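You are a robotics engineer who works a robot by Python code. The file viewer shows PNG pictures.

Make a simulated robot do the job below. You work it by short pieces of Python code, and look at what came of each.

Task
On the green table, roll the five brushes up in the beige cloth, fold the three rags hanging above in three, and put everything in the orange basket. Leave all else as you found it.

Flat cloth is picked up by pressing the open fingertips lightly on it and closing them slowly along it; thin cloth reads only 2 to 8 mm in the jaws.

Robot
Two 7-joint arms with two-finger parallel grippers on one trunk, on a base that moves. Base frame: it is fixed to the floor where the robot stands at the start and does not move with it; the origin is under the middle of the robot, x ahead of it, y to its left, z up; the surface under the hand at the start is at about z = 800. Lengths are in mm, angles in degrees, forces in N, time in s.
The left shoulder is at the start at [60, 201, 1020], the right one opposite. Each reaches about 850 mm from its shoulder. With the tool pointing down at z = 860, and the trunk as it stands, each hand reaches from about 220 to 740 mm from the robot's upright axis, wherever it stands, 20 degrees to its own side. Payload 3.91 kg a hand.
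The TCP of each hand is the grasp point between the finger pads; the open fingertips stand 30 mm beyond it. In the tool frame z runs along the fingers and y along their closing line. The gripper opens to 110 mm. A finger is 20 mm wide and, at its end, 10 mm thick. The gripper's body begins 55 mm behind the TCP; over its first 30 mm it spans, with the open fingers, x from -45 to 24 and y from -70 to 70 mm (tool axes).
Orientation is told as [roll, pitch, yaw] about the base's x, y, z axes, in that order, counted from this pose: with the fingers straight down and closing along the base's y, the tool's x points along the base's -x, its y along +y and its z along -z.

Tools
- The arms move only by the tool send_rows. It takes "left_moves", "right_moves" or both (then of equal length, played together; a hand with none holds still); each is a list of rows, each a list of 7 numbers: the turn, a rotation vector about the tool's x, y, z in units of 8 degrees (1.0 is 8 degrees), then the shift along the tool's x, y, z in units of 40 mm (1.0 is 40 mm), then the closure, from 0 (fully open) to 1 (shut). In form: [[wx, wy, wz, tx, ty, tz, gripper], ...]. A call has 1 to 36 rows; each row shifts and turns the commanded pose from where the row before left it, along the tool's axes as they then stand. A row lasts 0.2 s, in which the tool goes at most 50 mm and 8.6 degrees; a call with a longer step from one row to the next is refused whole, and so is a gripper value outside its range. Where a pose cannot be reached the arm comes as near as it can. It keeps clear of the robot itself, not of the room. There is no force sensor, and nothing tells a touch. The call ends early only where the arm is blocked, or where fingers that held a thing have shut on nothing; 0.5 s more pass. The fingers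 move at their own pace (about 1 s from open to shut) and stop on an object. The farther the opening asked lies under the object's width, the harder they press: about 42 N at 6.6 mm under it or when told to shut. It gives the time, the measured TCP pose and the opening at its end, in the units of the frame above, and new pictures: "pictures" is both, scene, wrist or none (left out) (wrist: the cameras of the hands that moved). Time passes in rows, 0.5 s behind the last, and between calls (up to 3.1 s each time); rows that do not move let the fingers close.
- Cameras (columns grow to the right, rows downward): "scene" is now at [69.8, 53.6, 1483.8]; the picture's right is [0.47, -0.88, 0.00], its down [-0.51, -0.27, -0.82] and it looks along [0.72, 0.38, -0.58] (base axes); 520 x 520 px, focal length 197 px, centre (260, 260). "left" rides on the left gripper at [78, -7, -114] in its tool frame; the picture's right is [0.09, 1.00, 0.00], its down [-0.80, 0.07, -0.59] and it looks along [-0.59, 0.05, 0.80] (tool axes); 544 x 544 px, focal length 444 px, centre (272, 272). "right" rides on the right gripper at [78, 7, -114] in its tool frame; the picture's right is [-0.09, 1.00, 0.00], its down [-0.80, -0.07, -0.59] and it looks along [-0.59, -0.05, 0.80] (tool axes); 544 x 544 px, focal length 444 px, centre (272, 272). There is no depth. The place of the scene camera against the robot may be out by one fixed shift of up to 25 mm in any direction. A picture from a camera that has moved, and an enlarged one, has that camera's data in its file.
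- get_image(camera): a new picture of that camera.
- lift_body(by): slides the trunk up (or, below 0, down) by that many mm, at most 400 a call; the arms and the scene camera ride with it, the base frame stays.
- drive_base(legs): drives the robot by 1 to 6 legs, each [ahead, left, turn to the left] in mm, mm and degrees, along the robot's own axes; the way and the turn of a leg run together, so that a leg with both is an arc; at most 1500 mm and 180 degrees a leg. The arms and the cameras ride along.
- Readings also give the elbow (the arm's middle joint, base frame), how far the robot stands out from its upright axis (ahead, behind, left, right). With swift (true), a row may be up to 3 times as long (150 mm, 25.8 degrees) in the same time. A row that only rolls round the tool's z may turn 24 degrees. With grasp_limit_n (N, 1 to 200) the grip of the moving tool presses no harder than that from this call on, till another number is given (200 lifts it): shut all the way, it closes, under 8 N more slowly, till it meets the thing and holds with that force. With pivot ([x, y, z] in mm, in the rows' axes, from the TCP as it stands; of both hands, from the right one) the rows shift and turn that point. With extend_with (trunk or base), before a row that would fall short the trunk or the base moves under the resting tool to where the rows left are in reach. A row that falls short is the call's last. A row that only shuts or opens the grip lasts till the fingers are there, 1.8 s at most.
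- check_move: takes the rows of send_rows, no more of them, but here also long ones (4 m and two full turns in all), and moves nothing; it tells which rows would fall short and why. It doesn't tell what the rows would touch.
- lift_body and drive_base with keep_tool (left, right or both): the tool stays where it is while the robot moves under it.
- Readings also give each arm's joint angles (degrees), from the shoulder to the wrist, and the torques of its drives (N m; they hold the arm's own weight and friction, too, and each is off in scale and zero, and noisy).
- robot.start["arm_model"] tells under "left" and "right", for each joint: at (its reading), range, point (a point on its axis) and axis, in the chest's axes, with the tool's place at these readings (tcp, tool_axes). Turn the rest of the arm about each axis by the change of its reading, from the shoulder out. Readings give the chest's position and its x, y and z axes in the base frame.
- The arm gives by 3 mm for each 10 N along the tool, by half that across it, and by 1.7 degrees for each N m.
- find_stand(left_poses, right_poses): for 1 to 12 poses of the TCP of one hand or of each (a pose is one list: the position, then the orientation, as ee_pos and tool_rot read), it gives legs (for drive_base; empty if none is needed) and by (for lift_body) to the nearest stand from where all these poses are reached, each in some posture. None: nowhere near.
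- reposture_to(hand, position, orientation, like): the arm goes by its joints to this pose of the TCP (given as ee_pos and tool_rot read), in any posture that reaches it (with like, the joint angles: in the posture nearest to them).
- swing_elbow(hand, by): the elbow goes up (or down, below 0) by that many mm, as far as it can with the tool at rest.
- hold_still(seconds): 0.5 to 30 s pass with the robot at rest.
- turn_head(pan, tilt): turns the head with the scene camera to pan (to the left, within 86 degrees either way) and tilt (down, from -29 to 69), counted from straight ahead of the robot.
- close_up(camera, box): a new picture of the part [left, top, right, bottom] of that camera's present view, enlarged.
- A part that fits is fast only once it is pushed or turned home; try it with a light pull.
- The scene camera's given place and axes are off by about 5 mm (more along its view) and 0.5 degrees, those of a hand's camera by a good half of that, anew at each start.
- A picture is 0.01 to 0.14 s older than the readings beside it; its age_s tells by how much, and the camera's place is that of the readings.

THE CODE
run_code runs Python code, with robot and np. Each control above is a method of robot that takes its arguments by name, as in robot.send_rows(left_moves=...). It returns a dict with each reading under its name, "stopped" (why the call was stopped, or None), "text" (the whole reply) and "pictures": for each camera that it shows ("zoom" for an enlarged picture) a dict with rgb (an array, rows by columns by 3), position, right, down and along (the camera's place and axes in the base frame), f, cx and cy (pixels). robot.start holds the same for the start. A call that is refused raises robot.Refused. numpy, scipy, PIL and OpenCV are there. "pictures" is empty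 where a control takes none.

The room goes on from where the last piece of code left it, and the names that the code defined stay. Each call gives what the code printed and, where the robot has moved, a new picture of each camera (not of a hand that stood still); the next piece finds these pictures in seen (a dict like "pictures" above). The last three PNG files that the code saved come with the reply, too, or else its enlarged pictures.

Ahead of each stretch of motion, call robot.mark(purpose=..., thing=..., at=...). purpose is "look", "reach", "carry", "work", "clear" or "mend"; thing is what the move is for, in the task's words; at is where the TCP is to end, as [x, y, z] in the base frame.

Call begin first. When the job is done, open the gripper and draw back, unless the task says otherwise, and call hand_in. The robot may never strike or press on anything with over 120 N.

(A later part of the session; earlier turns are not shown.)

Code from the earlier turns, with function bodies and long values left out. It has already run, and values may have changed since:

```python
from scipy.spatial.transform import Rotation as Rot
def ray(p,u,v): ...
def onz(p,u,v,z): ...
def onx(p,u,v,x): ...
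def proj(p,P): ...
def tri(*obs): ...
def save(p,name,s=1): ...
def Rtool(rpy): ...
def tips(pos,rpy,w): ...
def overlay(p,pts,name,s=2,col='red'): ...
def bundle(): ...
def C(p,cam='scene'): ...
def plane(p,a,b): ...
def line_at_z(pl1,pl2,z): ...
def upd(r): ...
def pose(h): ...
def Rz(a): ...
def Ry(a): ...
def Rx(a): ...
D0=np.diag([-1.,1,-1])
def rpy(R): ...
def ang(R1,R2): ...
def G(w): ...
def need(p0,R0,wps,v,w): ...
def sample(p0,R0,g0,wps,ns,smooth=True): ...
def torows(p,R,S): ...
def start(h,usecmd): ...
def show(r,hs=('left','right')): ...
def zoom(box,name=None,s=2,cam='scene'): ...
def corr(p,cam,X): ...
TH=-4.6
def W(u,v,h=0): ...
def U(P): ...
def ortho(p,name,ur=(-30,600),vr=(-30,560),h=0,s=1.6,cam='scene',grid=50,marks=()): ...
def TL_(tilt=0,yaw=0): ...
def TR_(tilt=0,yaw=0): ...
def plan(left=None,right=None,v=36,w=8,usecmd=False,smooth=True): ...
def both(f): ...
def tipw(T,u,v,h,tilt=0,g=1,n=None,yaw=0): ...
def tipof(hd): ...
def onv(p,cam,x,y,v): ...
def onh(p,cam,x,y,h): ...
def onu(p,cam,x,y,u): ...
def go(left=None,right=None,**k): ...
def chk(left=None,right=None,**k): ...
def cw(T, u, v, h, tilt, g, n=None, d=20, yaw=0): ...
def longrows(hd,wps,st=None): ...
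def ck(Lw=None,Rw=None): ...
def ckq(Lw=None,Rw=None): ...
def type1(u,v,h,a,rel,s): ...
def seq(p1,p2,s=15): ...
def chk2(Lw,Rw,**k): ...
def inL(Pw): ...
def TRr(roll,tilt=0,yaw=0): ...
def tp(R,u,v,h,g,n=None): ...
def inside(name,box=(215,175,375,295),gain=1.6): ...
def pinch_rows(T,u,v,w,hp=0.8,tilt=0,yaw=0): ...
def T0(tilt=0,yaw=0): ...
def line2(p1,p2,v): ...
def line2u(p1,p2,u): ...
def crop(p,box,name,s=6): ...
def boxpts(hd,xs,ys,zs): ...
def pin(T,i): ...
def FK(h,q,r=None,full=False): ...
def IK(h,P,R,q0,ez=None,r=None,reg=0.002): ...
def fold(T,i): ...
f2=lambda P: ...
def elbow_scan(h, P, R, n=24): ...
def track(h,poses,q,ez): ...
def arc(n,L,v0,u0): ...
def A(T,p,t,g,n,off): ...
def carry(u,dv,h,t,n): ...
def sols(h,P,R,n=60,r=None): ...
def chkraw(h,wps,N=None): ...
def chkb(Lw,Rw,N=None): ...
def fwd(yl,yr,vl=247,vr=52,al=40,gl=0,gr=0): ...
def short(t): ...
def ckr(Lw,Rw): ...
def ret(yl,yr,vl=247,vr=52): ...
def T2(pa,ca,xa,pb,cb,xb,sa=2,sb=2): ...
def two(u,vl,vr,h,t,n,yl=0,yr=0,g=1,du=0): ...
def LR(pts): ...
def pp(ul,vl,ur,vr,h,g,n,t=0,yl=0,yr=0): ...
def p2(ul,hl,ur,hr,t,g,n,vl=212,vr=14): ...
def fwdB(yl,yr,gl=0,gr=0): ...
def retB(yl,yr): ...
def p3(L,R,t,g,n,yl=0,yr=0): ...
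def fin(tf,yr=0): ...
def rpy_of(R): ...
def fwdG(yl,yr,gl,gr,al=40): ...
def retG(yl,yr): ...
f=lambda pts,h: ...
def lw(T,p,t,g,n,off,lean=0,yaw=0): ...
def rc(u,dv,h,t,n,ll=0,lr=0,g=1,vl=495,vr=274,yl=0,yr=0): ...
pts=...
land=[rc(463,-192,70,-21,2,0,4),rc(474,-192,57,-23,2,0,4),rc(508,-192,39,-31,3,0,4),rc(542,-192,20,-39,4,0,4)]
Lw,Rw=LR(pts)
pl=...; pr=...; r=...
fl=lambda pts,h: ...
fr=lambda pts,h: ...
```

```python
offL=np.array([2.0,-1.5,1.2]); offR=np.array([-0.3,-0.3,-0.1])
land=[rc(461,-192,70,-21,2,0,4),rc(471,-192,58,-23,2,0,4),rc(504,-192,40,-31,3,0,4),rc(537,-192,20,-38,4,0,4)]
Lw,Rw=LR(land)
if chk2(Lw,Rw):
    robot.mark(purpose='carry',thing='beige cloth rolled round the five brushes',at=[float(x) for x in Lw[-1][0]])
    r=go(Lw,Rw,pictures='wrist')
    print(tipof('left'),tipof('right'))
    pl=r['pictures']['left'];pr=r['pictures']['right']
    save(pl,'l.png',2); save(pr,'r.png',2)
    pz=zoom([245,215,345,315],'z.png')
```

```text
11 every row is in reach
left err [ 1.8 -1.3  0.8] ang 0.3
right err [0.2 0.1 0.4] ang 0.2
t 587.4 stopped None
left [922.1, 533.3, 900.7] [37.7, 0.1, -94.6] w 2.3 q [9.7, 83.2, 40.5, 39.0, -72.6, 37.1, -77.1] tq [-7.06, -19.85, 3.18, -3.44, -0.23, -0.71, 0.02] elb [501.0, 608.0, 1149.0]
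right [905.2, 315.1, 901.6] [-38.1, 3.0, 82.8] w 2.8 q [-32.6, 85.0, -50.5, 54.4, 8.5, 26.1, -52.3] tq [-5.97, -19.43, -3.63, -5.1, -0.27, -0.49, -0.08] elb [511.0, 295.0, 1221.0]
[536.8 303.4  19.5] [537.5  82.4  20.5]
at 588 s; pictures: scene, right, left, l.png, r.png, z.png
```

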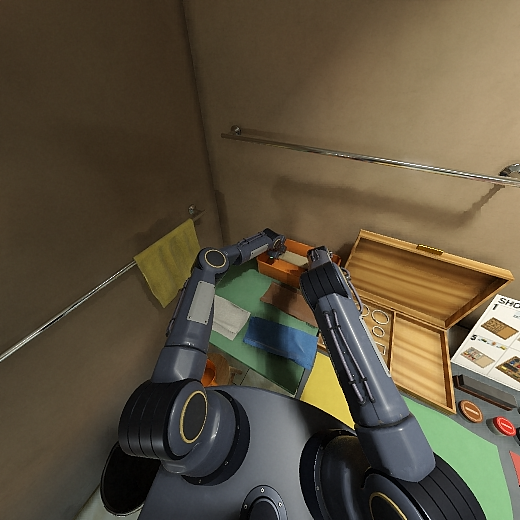

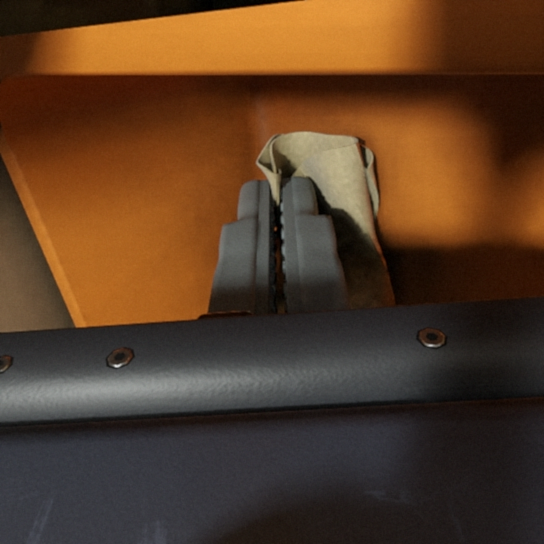

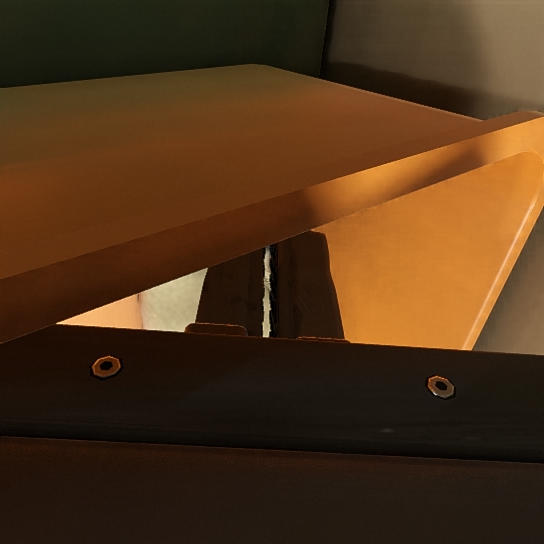

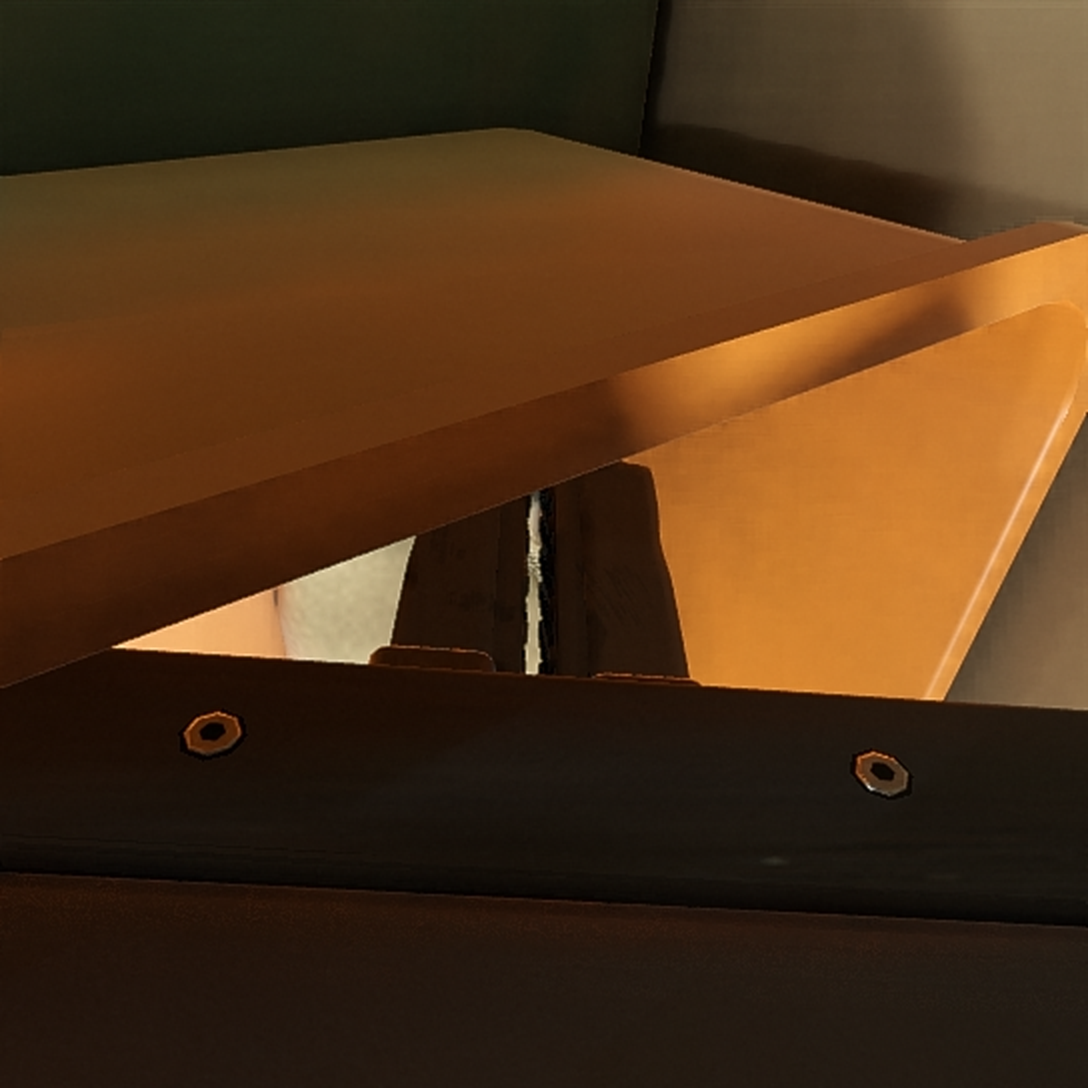

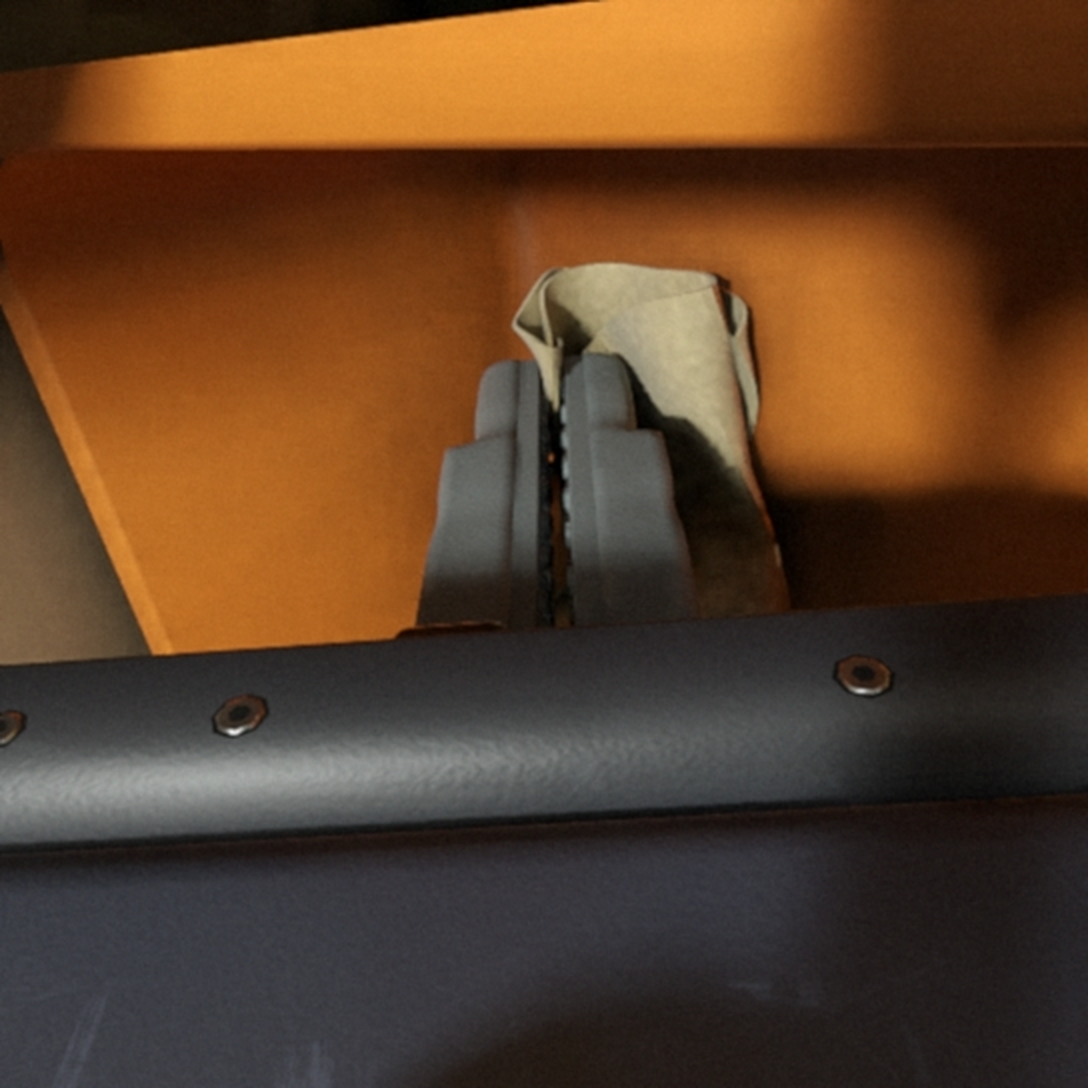

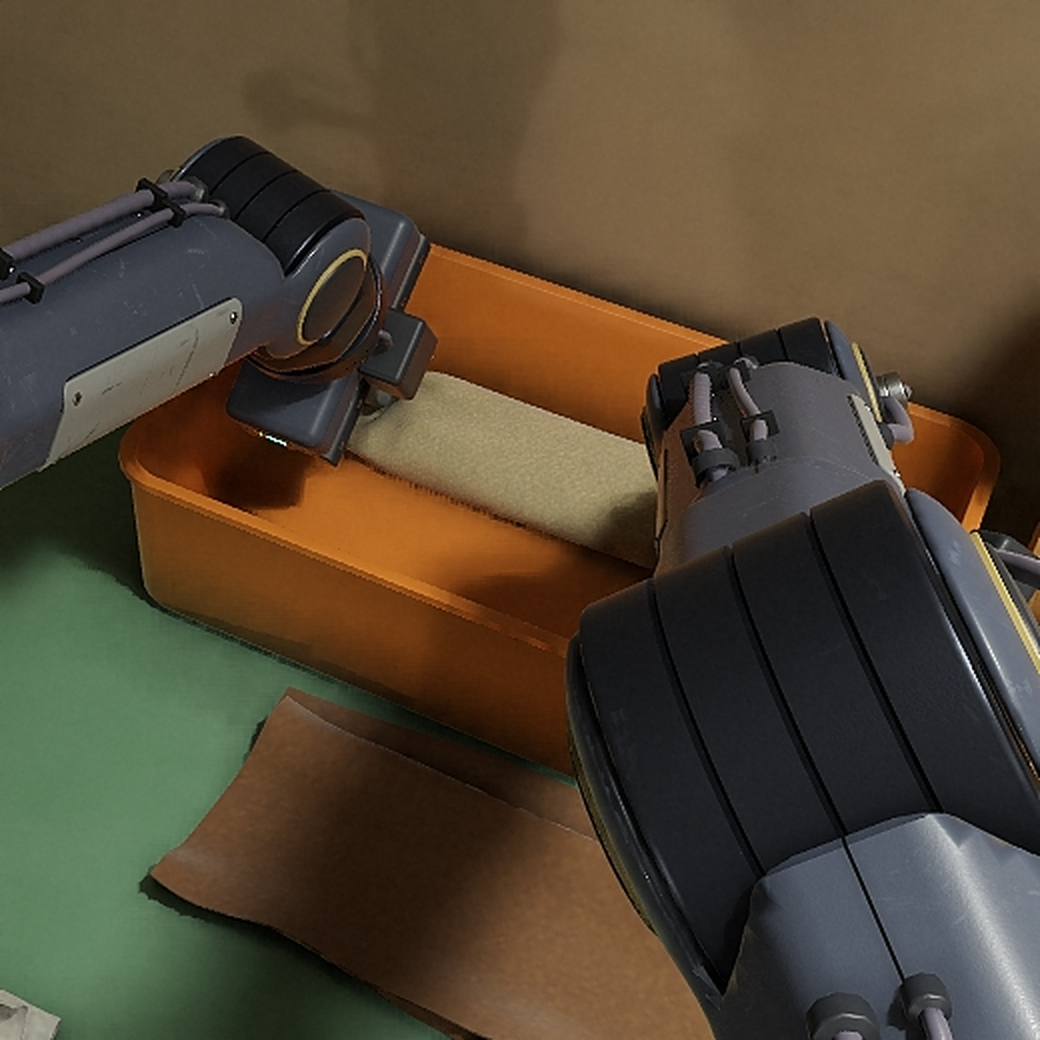

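```python
zbl=zoom([238,302,326,380],'z.png')
```

```text
at 588 s; pictures: z.png
```

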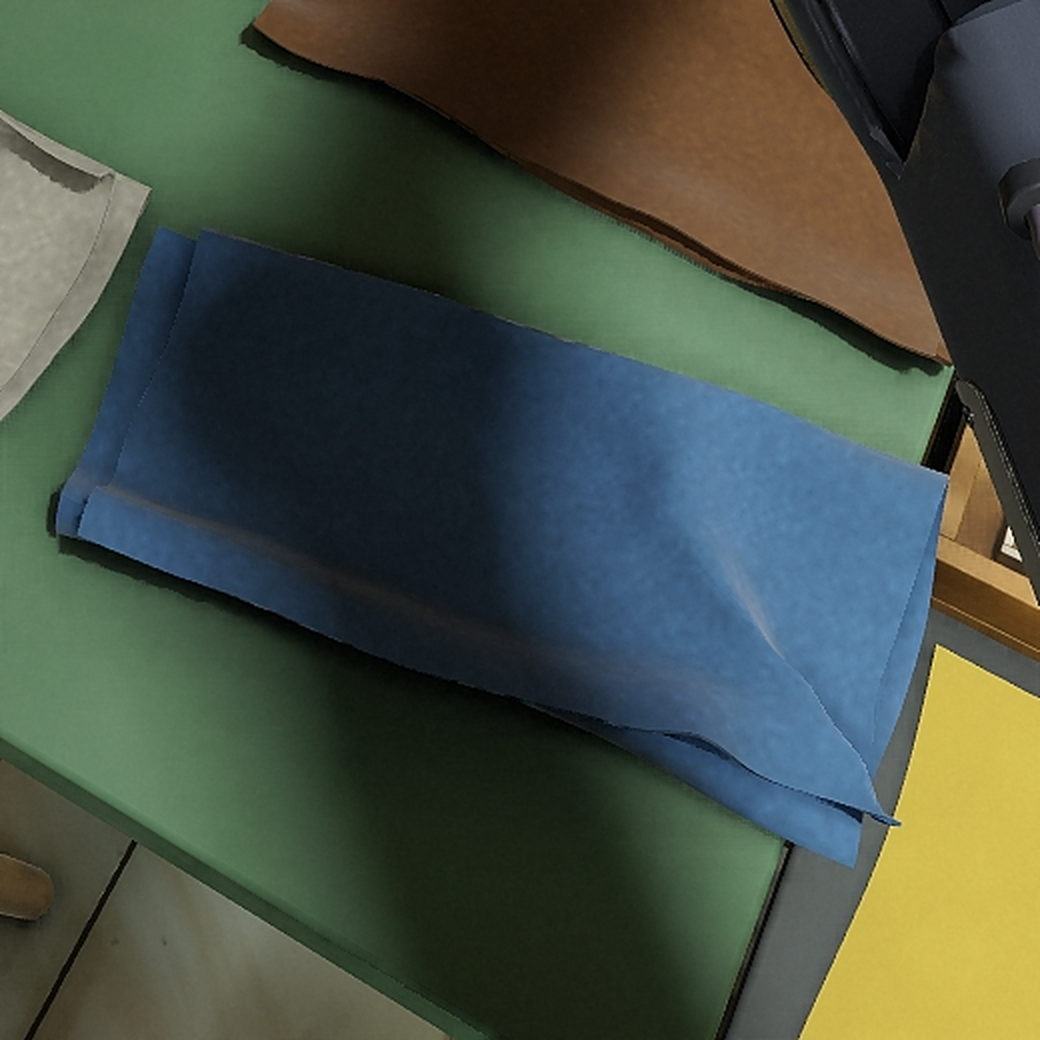

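```python
zbl2=dict(zbl); zbl2['rgb']=np.clip(255*(np.asarray(zbl['rgb'])/255.)**0.65,0,255)
ortho(zbl2,'o.png',ur=(20,240),vr=(-50,270),h=6,s=3.3,grid=20);
```

```text
at 588 s; pictures: o.png
```

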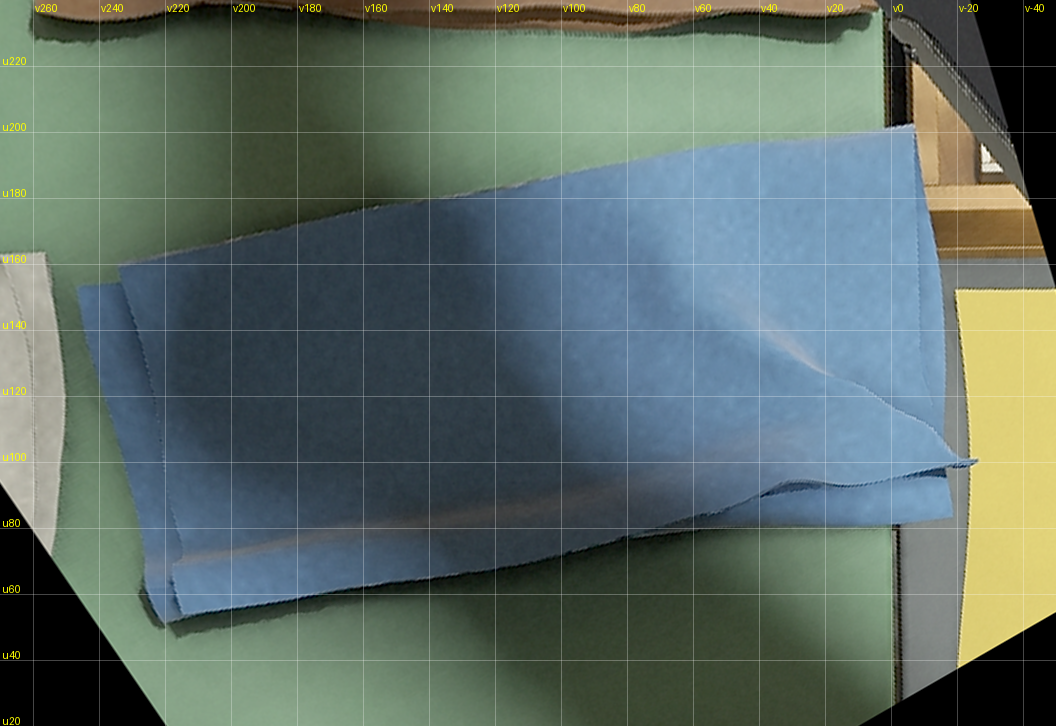

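```python
def Rx_(a): return Rot.from_euler('x',a,degrees=True).as_matrix()
def rg(cu,cv,yaw,d,h,g,n,lean=0,tilt=0,dh=0):
    a=np.array([-np.sin(np.radians(yaw)),np.cos(np.radians(yaw))]); out=[]
    for s,off in ((1,offL),(-1,offR)):
        p=np.array([cu+s*a[0]*d/2,cv+s*a[1]*d/2,h+s*dh])-off
        R=Rz(TH+yaw)@Ry(tilt)@Rx_(-s*lean)@D0
        out.append((W(*p)-30*R[:,2],R,g,n))
    return tuple(out)
g=G(13)
rel=[rc(537,-192,20,-38,1,0,4,g=g),rc(537,-192,34,-36,2,0,4,g=g),rc(527,-192,68,-32,2,0,4,g=G(15)),rc(485,-194,125,-22,2,0,3,g=G(20))]
offL=np.array([2.0,-1.5,2.2]); offR=np.array([-0.3,-1.5,-1.0])
nxt=[(lw(TL_,(370,275,135),-12,G(30),4,offL,0,30),lw(TR_,(375,65,135),-12,G(30),4,offR,0,-26)),
     (lw(TL_,(215,225,95),-4,G(38),5,offL,0,70),lw(TR_,(235,40,95),-4,G(38),5,offR,0,-58)),
     rg(127,112,9.5,170,34,G(42),4)]
print(ckr(*LR(rel+nxt)))
for w in rel+nxt:
    print(np.round(U(w[1][0]+w[1][1]@np.array([78,7,-114]))),np.round(U(w[0][0]+w[0][1]@np.array([78,-7,-114]))))
```

```text
(20, 'every row is in reach')
[440.  15. 133.] [441. 383. 128.]
[444.  15. 151.] [445. 382. 145.]
[442.  15. 191.] [443. 382. 185.]
[423.  10. 260.] [423. 380. 255.]
[308.  13. 275.] [297. 326. 272.]
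[160.  15. 239.] [134. 237. 236.]
[ 63.  24. 179.] [ 35. 178. 176.]
at 588 s; pictures: scene
```

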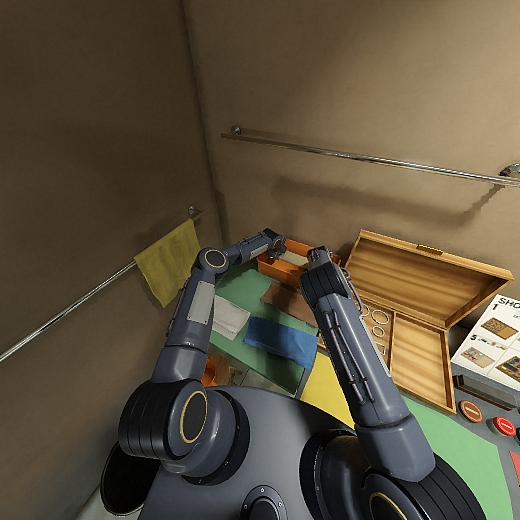

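```python
Lw,Rw=LR(rel)
robot.mark(purpose='clear',thing='beige cloth rolled round the five brushes',at=[float(x) for x in Lw[-1][0]])
r=go(Lw,Rw,pictures='wrist')
pl=r['pictures']['left'];pr=r['pictures']['right']
save(pl,'l.png',2); save(pr,'r.png',2)
pz=zoom([245,215,345,315],'z.png')
```

```text
left err [ 3.  -1.3  1.2] ang 0.5
right err [ 0.1 -0.9 -0.1] ang 0.2
t 590.3 stopped None
left [878.5, 534.9, 1010.3] [21.5, 0.0, -94.6] w 20.2 q [4.7, 72.9, 43.9, 35.6, -63.7, 66.2, -83.2] tq [-7.41, -19.42, 3.2, -3.69, -0.09, -0.48, -0.05] elb [494.0, 598.0, 1216.0]
right [860.2, 315.2, 1010.3] [-22.0, 2.6, 84.2] w 20.7 q [-34.1, 69.2, -44.7, 54.2, 10.4, 51.3, -64.0] tq [-6.25, -18.38, -2.42, -7.03, -0.18, -0.36, -0.01] elb [496.0, 256.0, 1305.0]
at 590 s; pictures: scene, right, left, l.png, r.png, z.png
```

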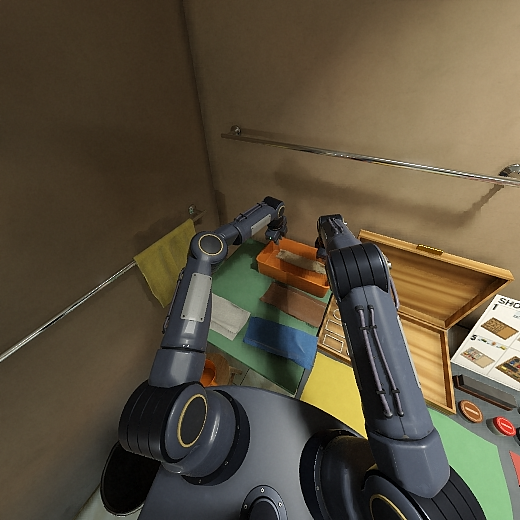

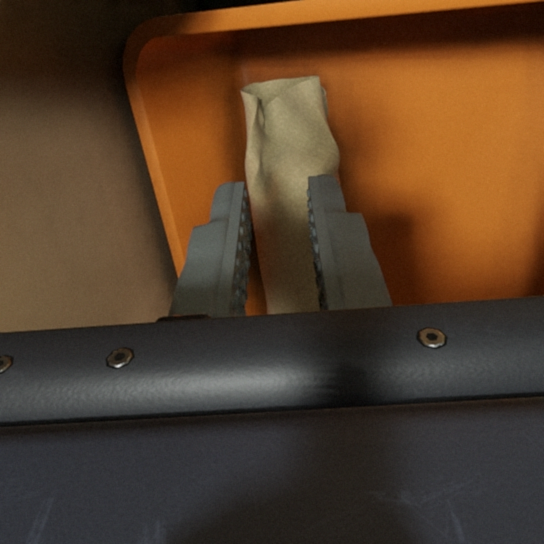

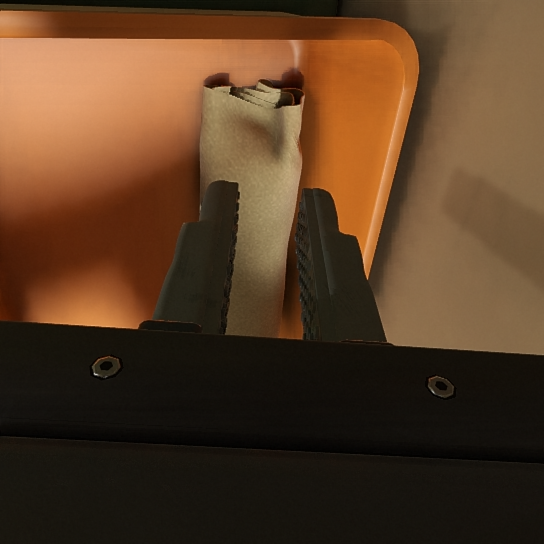

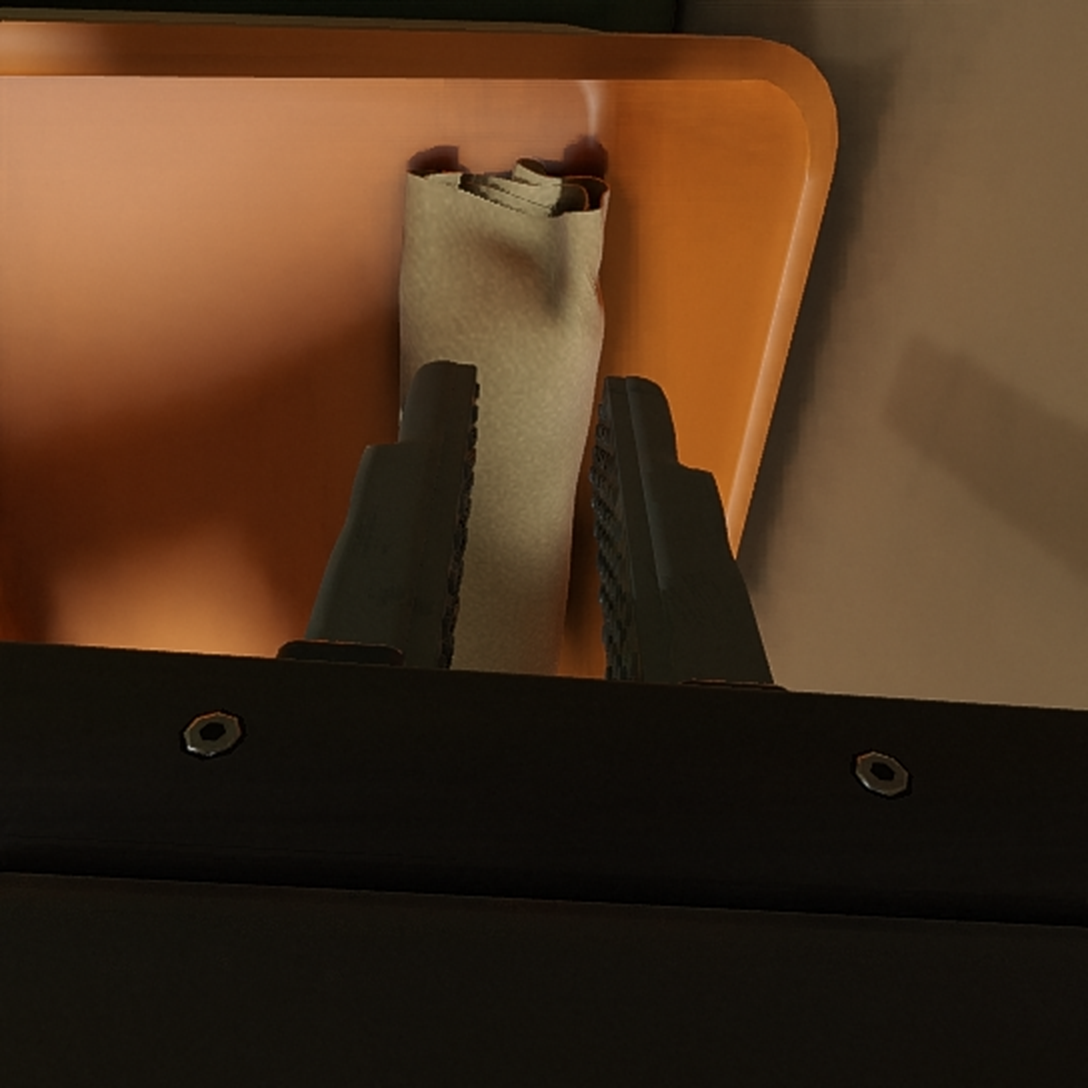

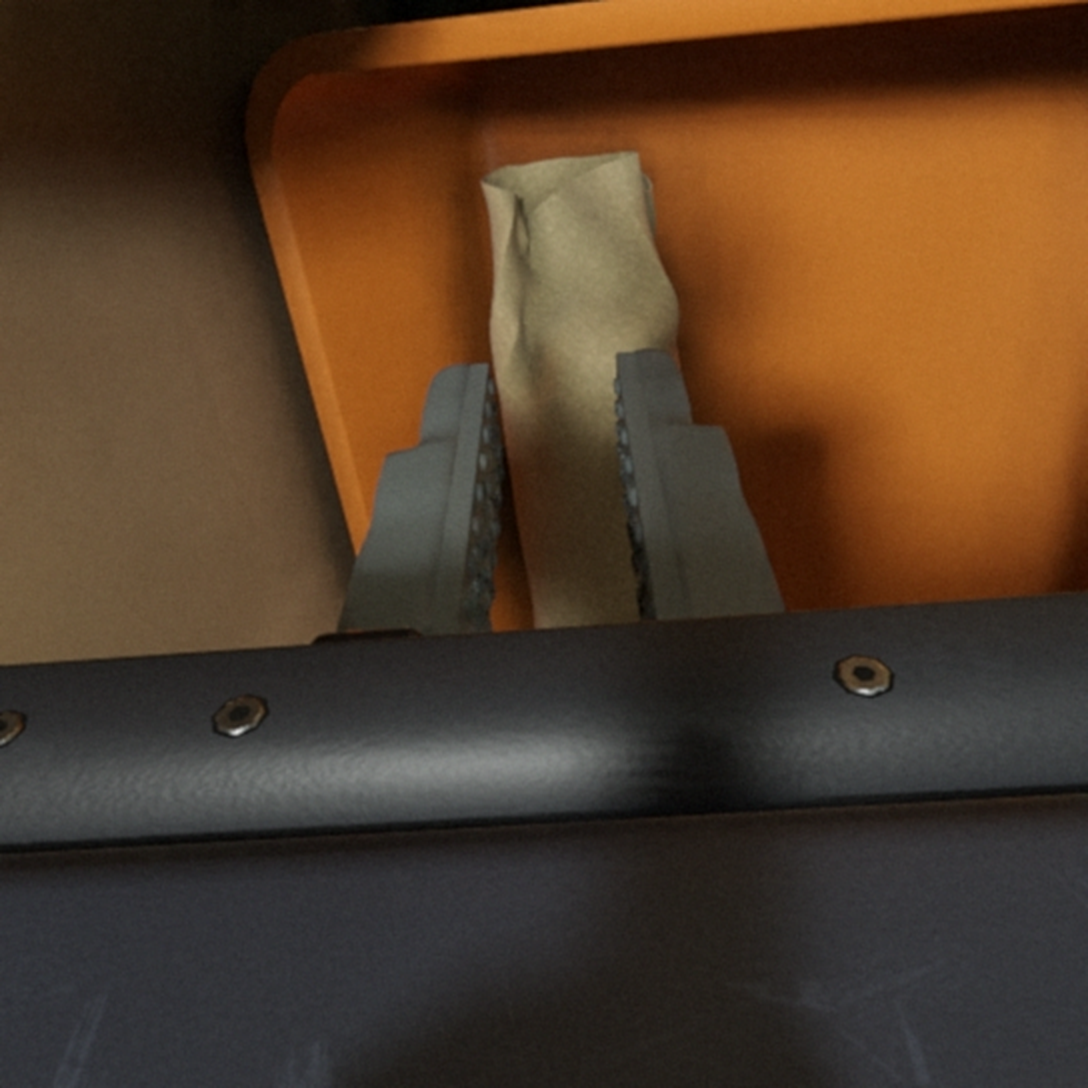

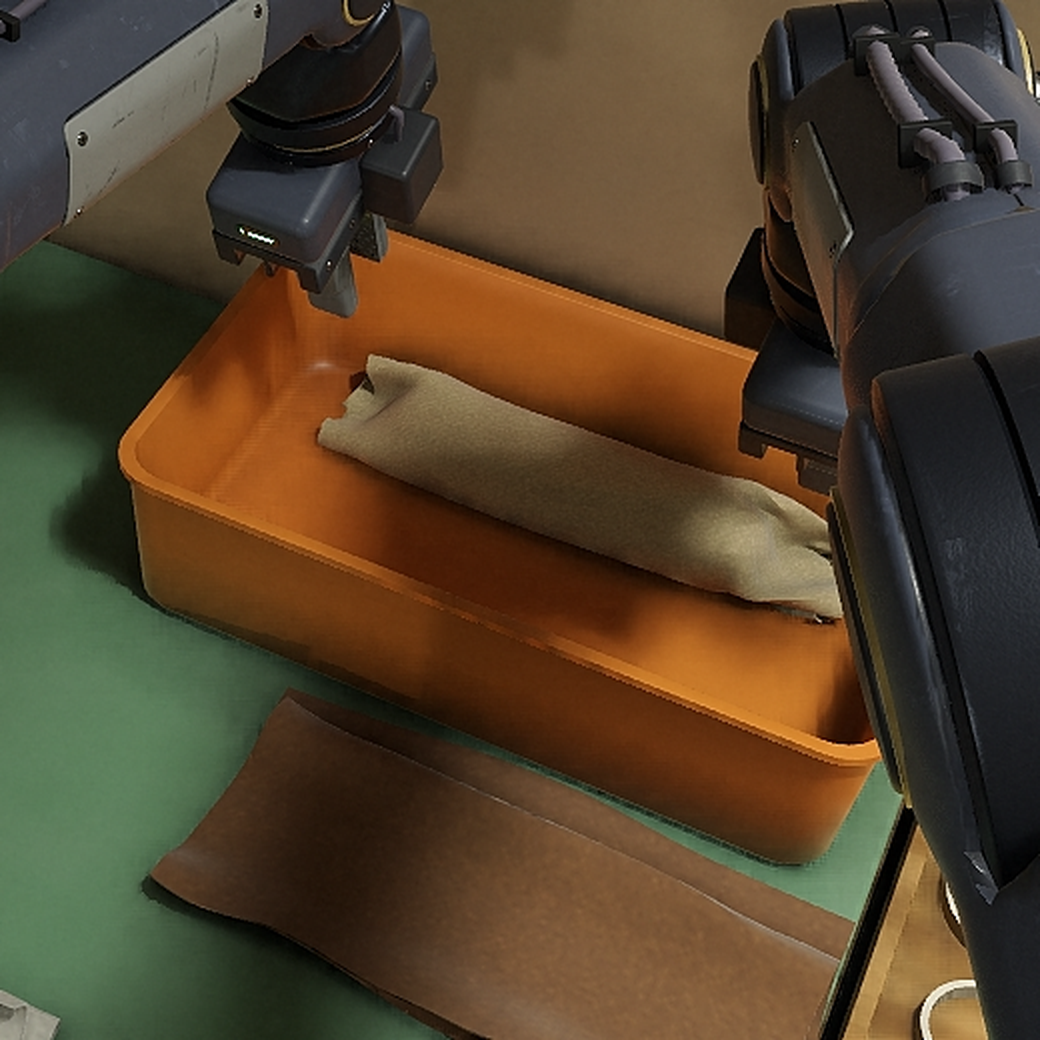

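```python
print('roll near edge',[np.round(onh(pz,'scene',x/2,y/2,8)[:2]).tolist() for x,y in [(318,440),(430,495),(600,555),(750,600),(835,620)]])
print('L',[np.round(onh(pl,'left',x/2,y/2,14)[:2]).tolist() for x,y in [(407,175),(400,300),(607,185),(600,340),(570,560)]])
print('R',[np.round(onh(pr,'right',x/2,y/2,14)[:2]).tolist() for x,y in [(637,152),(678,310),(482,182),(493,340),(533,620)]])
Lw,Rw=LR(nxt)
if chk2(Lw,Rw):
    robot.mark(purpose='reach',thing='blue rag',at=[float(x) for x in Lw[-1][0]])
    r=go(Lw,Rw,pictures='wrist')
    print(tipof('left'),tipof('right'))
    pl=r['pictures']['left'];pr=r['pictures']['right']
    save(pl,'l.png',2); save(pr,'r.png',2)
    pz=zoom([228,280,338,390],'z.png')
```

```text
roll near edge [[494.0, 313.0], [487.0, 250.0], [492.0, 165.0], [500.0, 96.0], [507.0, 59.0]]
L [[491.0, 314.0], [489.0, 280.0], [549.0, 311.0], [553.0, 263.0], [553.0, 175.0]]
R [[503.0, 58.0], [493.0, 101.0], [550.0, 65.0], [554.0, 113.0], [552.0, 228.0]]
13 every row is in reach
left err [ 2.6 -1.3  1.9] ang 0.4
right err [-0.1 -0.3 -0.7] ang 0.0
t 594.3 stopped None
left [510.0, 459.0, 921.2] [0.1, 0.4, 5.0] w 42.3 q [8.4, 42.8, 26.8, 120.6, -60.8, 44.2, 61.1] tq [-3.77, -10.87, 3.06, -2.64, 0.01, -0.07, -0.07] elb [390.0, 638.0, 1352.0]
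right [524.2, 290.4, 921.8] [0.0, 0.0, 4.9] w 41.6 q [-65.0, 58.5, -48.9, 118.9, 43.7, 33.9, -4.9] tq [-3.27, -11.24, -2.19, -3.32, 0.02, 0.01, -0.03] elb [348.0, 289.0, 1386.0]
[113.4 196.3  33.7] [141.3  29.3  34.3]
at 594 s; pictures: scene, right, left, l.png, r.png, z.png
```

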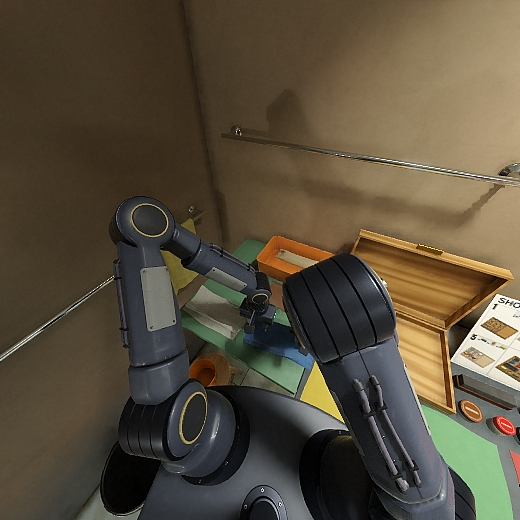

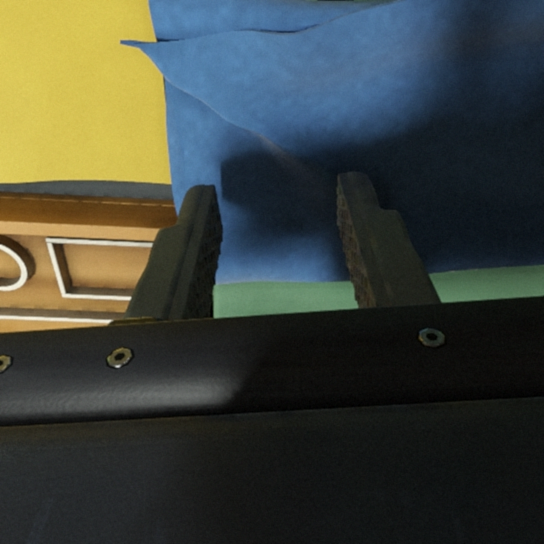

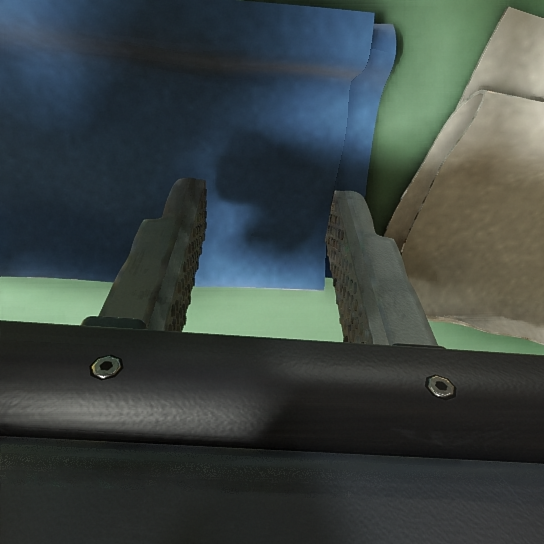

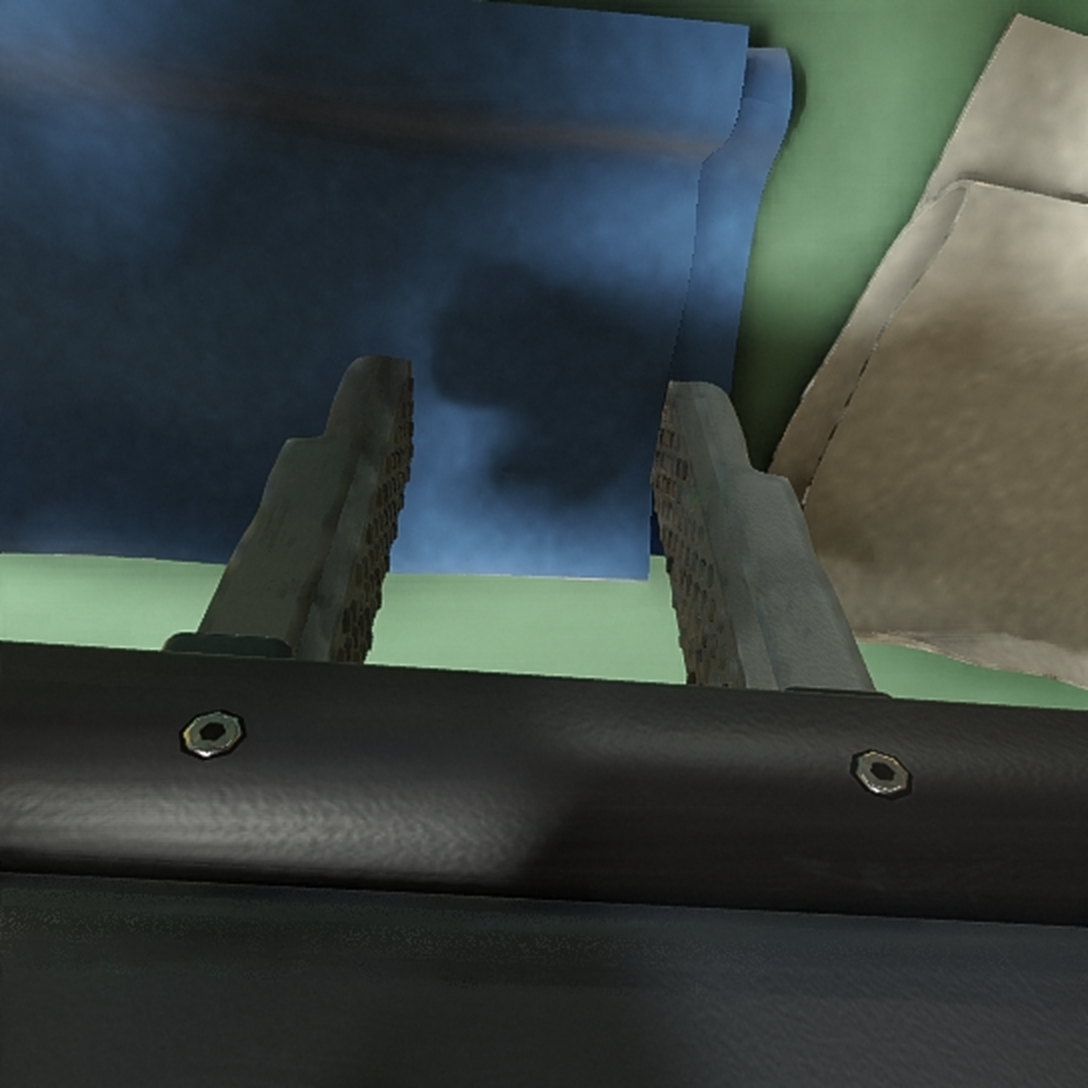

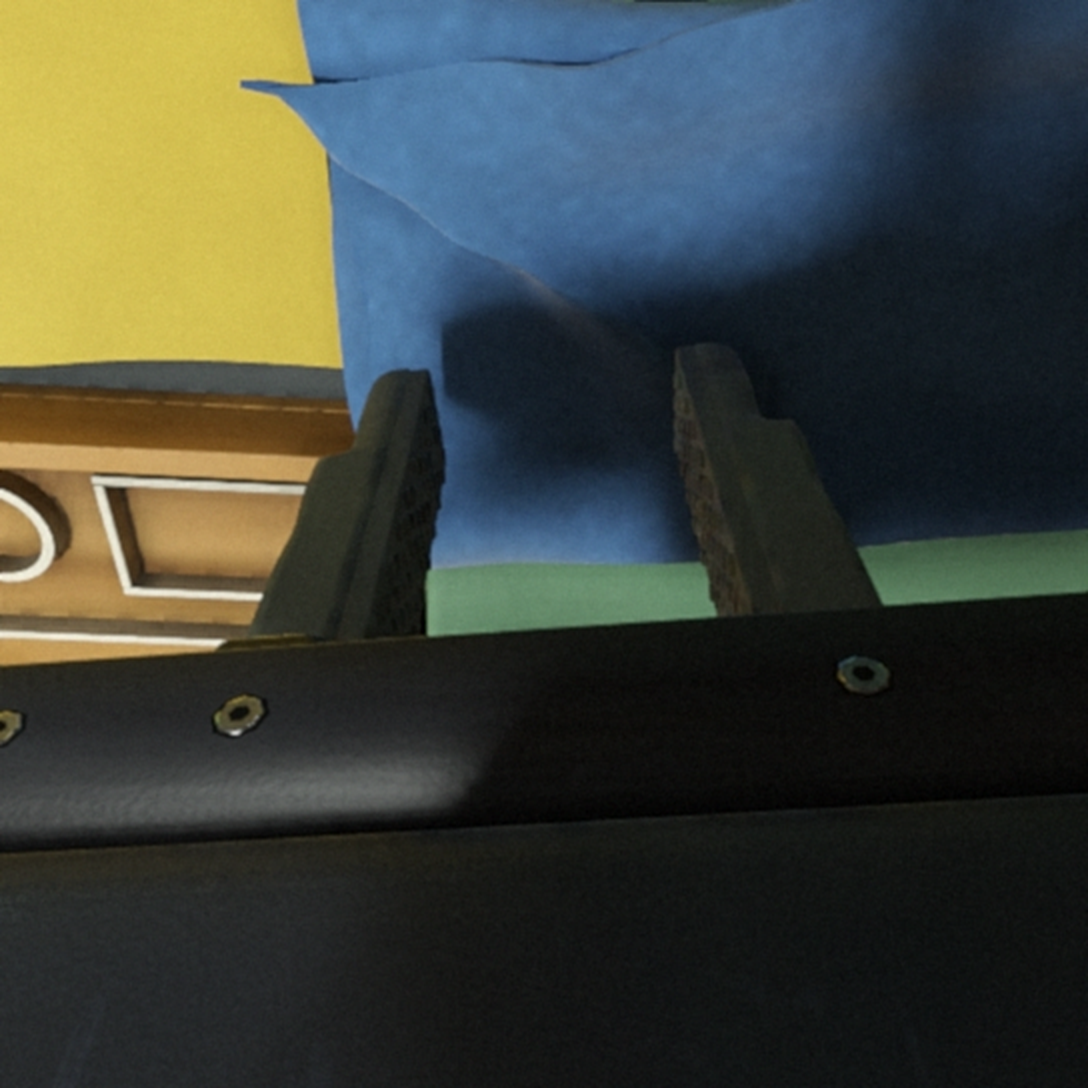

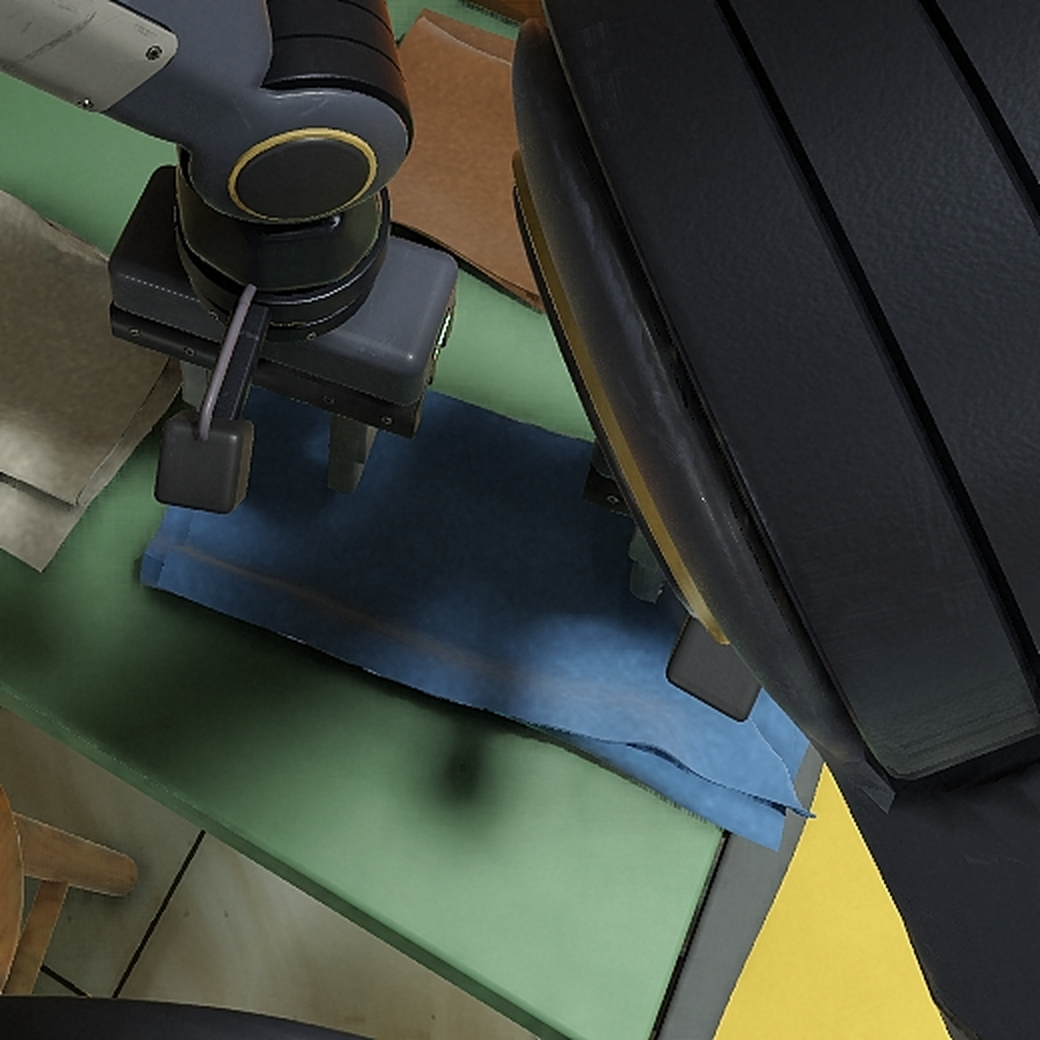

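```python
print('L top end',fl([(748,27),(700,175),(680,330),(648,578)],5),'lower',fl([(790,50),(750,250),(733,390)],3),'far',fl([(10,552),(400,573)],6))
print('R end',fr([(298,0),(330,170),(340,340),(355,430)],4),'ridge',fr([(440,225),(540,285),(640,360)],9),'far',fr([(440,568),(700,562),(1080,528)],6))
offL=np.array([2.5,-1.2,2.0]); offR=np.array([-0.1,-0.5,-0.7])
def seq(cu,cv,yaw,D,w0,hp,tu,tv,hl):
    dn=[rg(cu,cv,yaw,D+w0,12,G(w0),2),rg(cu,cv,yaw,D+w0,hp,G(w0),3)]
    cl=[rg(cu,cv,yaw,D+w,hp,G(w),1,lean=l) for w,l in ((36,0),(30,0),(24,0),(18,1),(13,2),(4.5,4))]
    up=[rg(cu,cv,yaw,D-8,22,G(4.5),2,lean=9),rg(cu,cv,yaw*.9,D-33,60,G(4.5),3,lean=17)]
    ca=[rg(cu+20,cv+10,yaw*.7,D-33,125,G(4.5),2,lean=17),rg(300,160,yaw*.3,D-33,178,G(4.5),4,lean=17,tilt=-4),rg(tu,tv,0,D-33,165,G(4.5),4,lean=17,tilt=-9),rg(tu,tv,0,D-33,60,G(4.5),3,lean=17,tilt=-9)]
    la=[rg(tu,tv,0,D-15,30,G(4.5),2,lean=11,tilt=-9),rg(tu,tv,0,D+4,hl,G(4.5),2,lean=3,tilt=-9),rg(tu,tv,0,D+42,hl,G(42),3,lean=0,tilt=-9)]
    return dn,cl,up,ca,la
dn,cl,up,ca,la=seq(127,112,9.5,128,42,1,434,186,4)
print(ckr(*LR(dn+cl+up+ca+la)))
```

```text
L top end [[50.0, 215.0], [73.0, 216.0], [102.0, 222.0], [162.0, 236.0]] lower [[51.0, 223.0], [84.0, 230.0], [112.0, 238.0]] far [[191.0, 90.0], [175.0, 178.0]]
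R end [[85.0, -18.0], [111.0, -14.0], [144.0, -15.0], [165.0, -13.0]] ridge [[118.0, 6.0], [128.0, 26.0], [142.0, 47.0]] far [[201.0, 6.0], [195.0, 69.0], [179.0, 157.0]]
(36, 'every row is in reach')
at 594 s; pictures: scene
```

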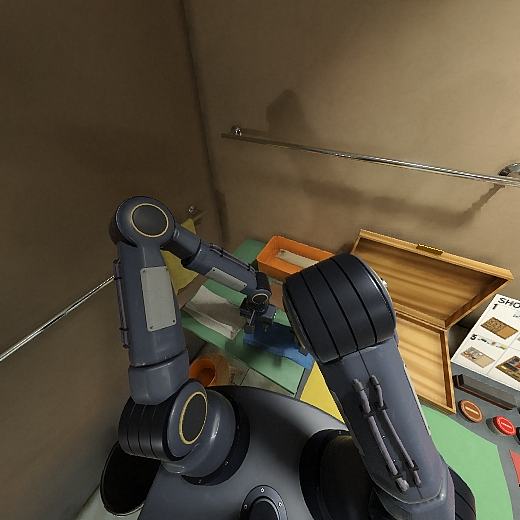

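```python
Lw,Rw=LR(dn)
robot.mark(purpose='reach',thing='blue rag',at=[float(x) for x in Lw[-1][0]])
r=go(Lw,Rw)
print(tipof('left'),tipof('right'))
Lw,Rw=LR(cl[:-1])
r=go(Lw,Rw,pictures='wrist',grasp_limit_n=25)
print(tipof('left'),tipof('right'))
pl=r['pictures']['left'];pr=r['pictures']['right']
zl=zoom([120,20,420,320],'zl.png',cam='left');zr=zoom([120,20,420,320],'zr.png',cam='right')
pz=zoom([238,295,328,385],'z.png')
```

```text
left err [ 1.7 -1.9  6.4] ang 0.5
right err [-0.2  0.1  3.8] ang 0.3
t 595.5 stopped None
left [508.6, 458.1, 892.9] [0.4, 0.3, 5.0] w 42.1 q [6.7, 47.1, 22.6, 120.4, -66.2, 40.5, 65.4] tq [-2.85, -7.93, 0.55, -1.83, -0.17, -0.28, -0.07] elb [410.0, 631.0, 1337.0]
right [523.8, 289.9, 893.0] [-0.2, -0.2, 4.8] w 41.9 q [-60.6, 61.6, -44.1, 118.5, 46.4, 28.9, -7.2] tq [-2.39, -8.15, -0.47, -1.29, 0.12, 0.1, 0.01] elb [371.0, 297.0, 1371.0]
[112.1 195.4   5.4] [141.1  28.7   5.5]
left err [ 2.3 -0.3  6.8] ang 0.9
right err [ 0.5 -1.2  4.2] ang 0.8
t 597.0 stopped None
left [510.4, 446.3, 893.3] [-1.1, 0.0, 5.0] w 13.1 q [7.3, 48.1, 24.7, 120.2, -67.0, 40.6, 67.0] tq [-3.83, -6.81, 2.67, -0.59, 0.48, -0.86, -0.07] elb [413.0, 633.0, 1332.0]
right [523.3, 302.0, 893.4] [1.3, -0.1, 4.6] w 12.4 q [-60.3, 61.3, -42.8, 117.6, 47.2, 28.9, -6.8] tq [-2.96, -9.02, 0.5, -2.67, 0.52, -0.21, -0.06] elb [372.0, 295.0, 1372.0]
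[115.1 183.1   5.8] [139.4  41.5   5.9]
at 597 s; pictures: scene, right, left, zl.png, zr.png, z.png
```

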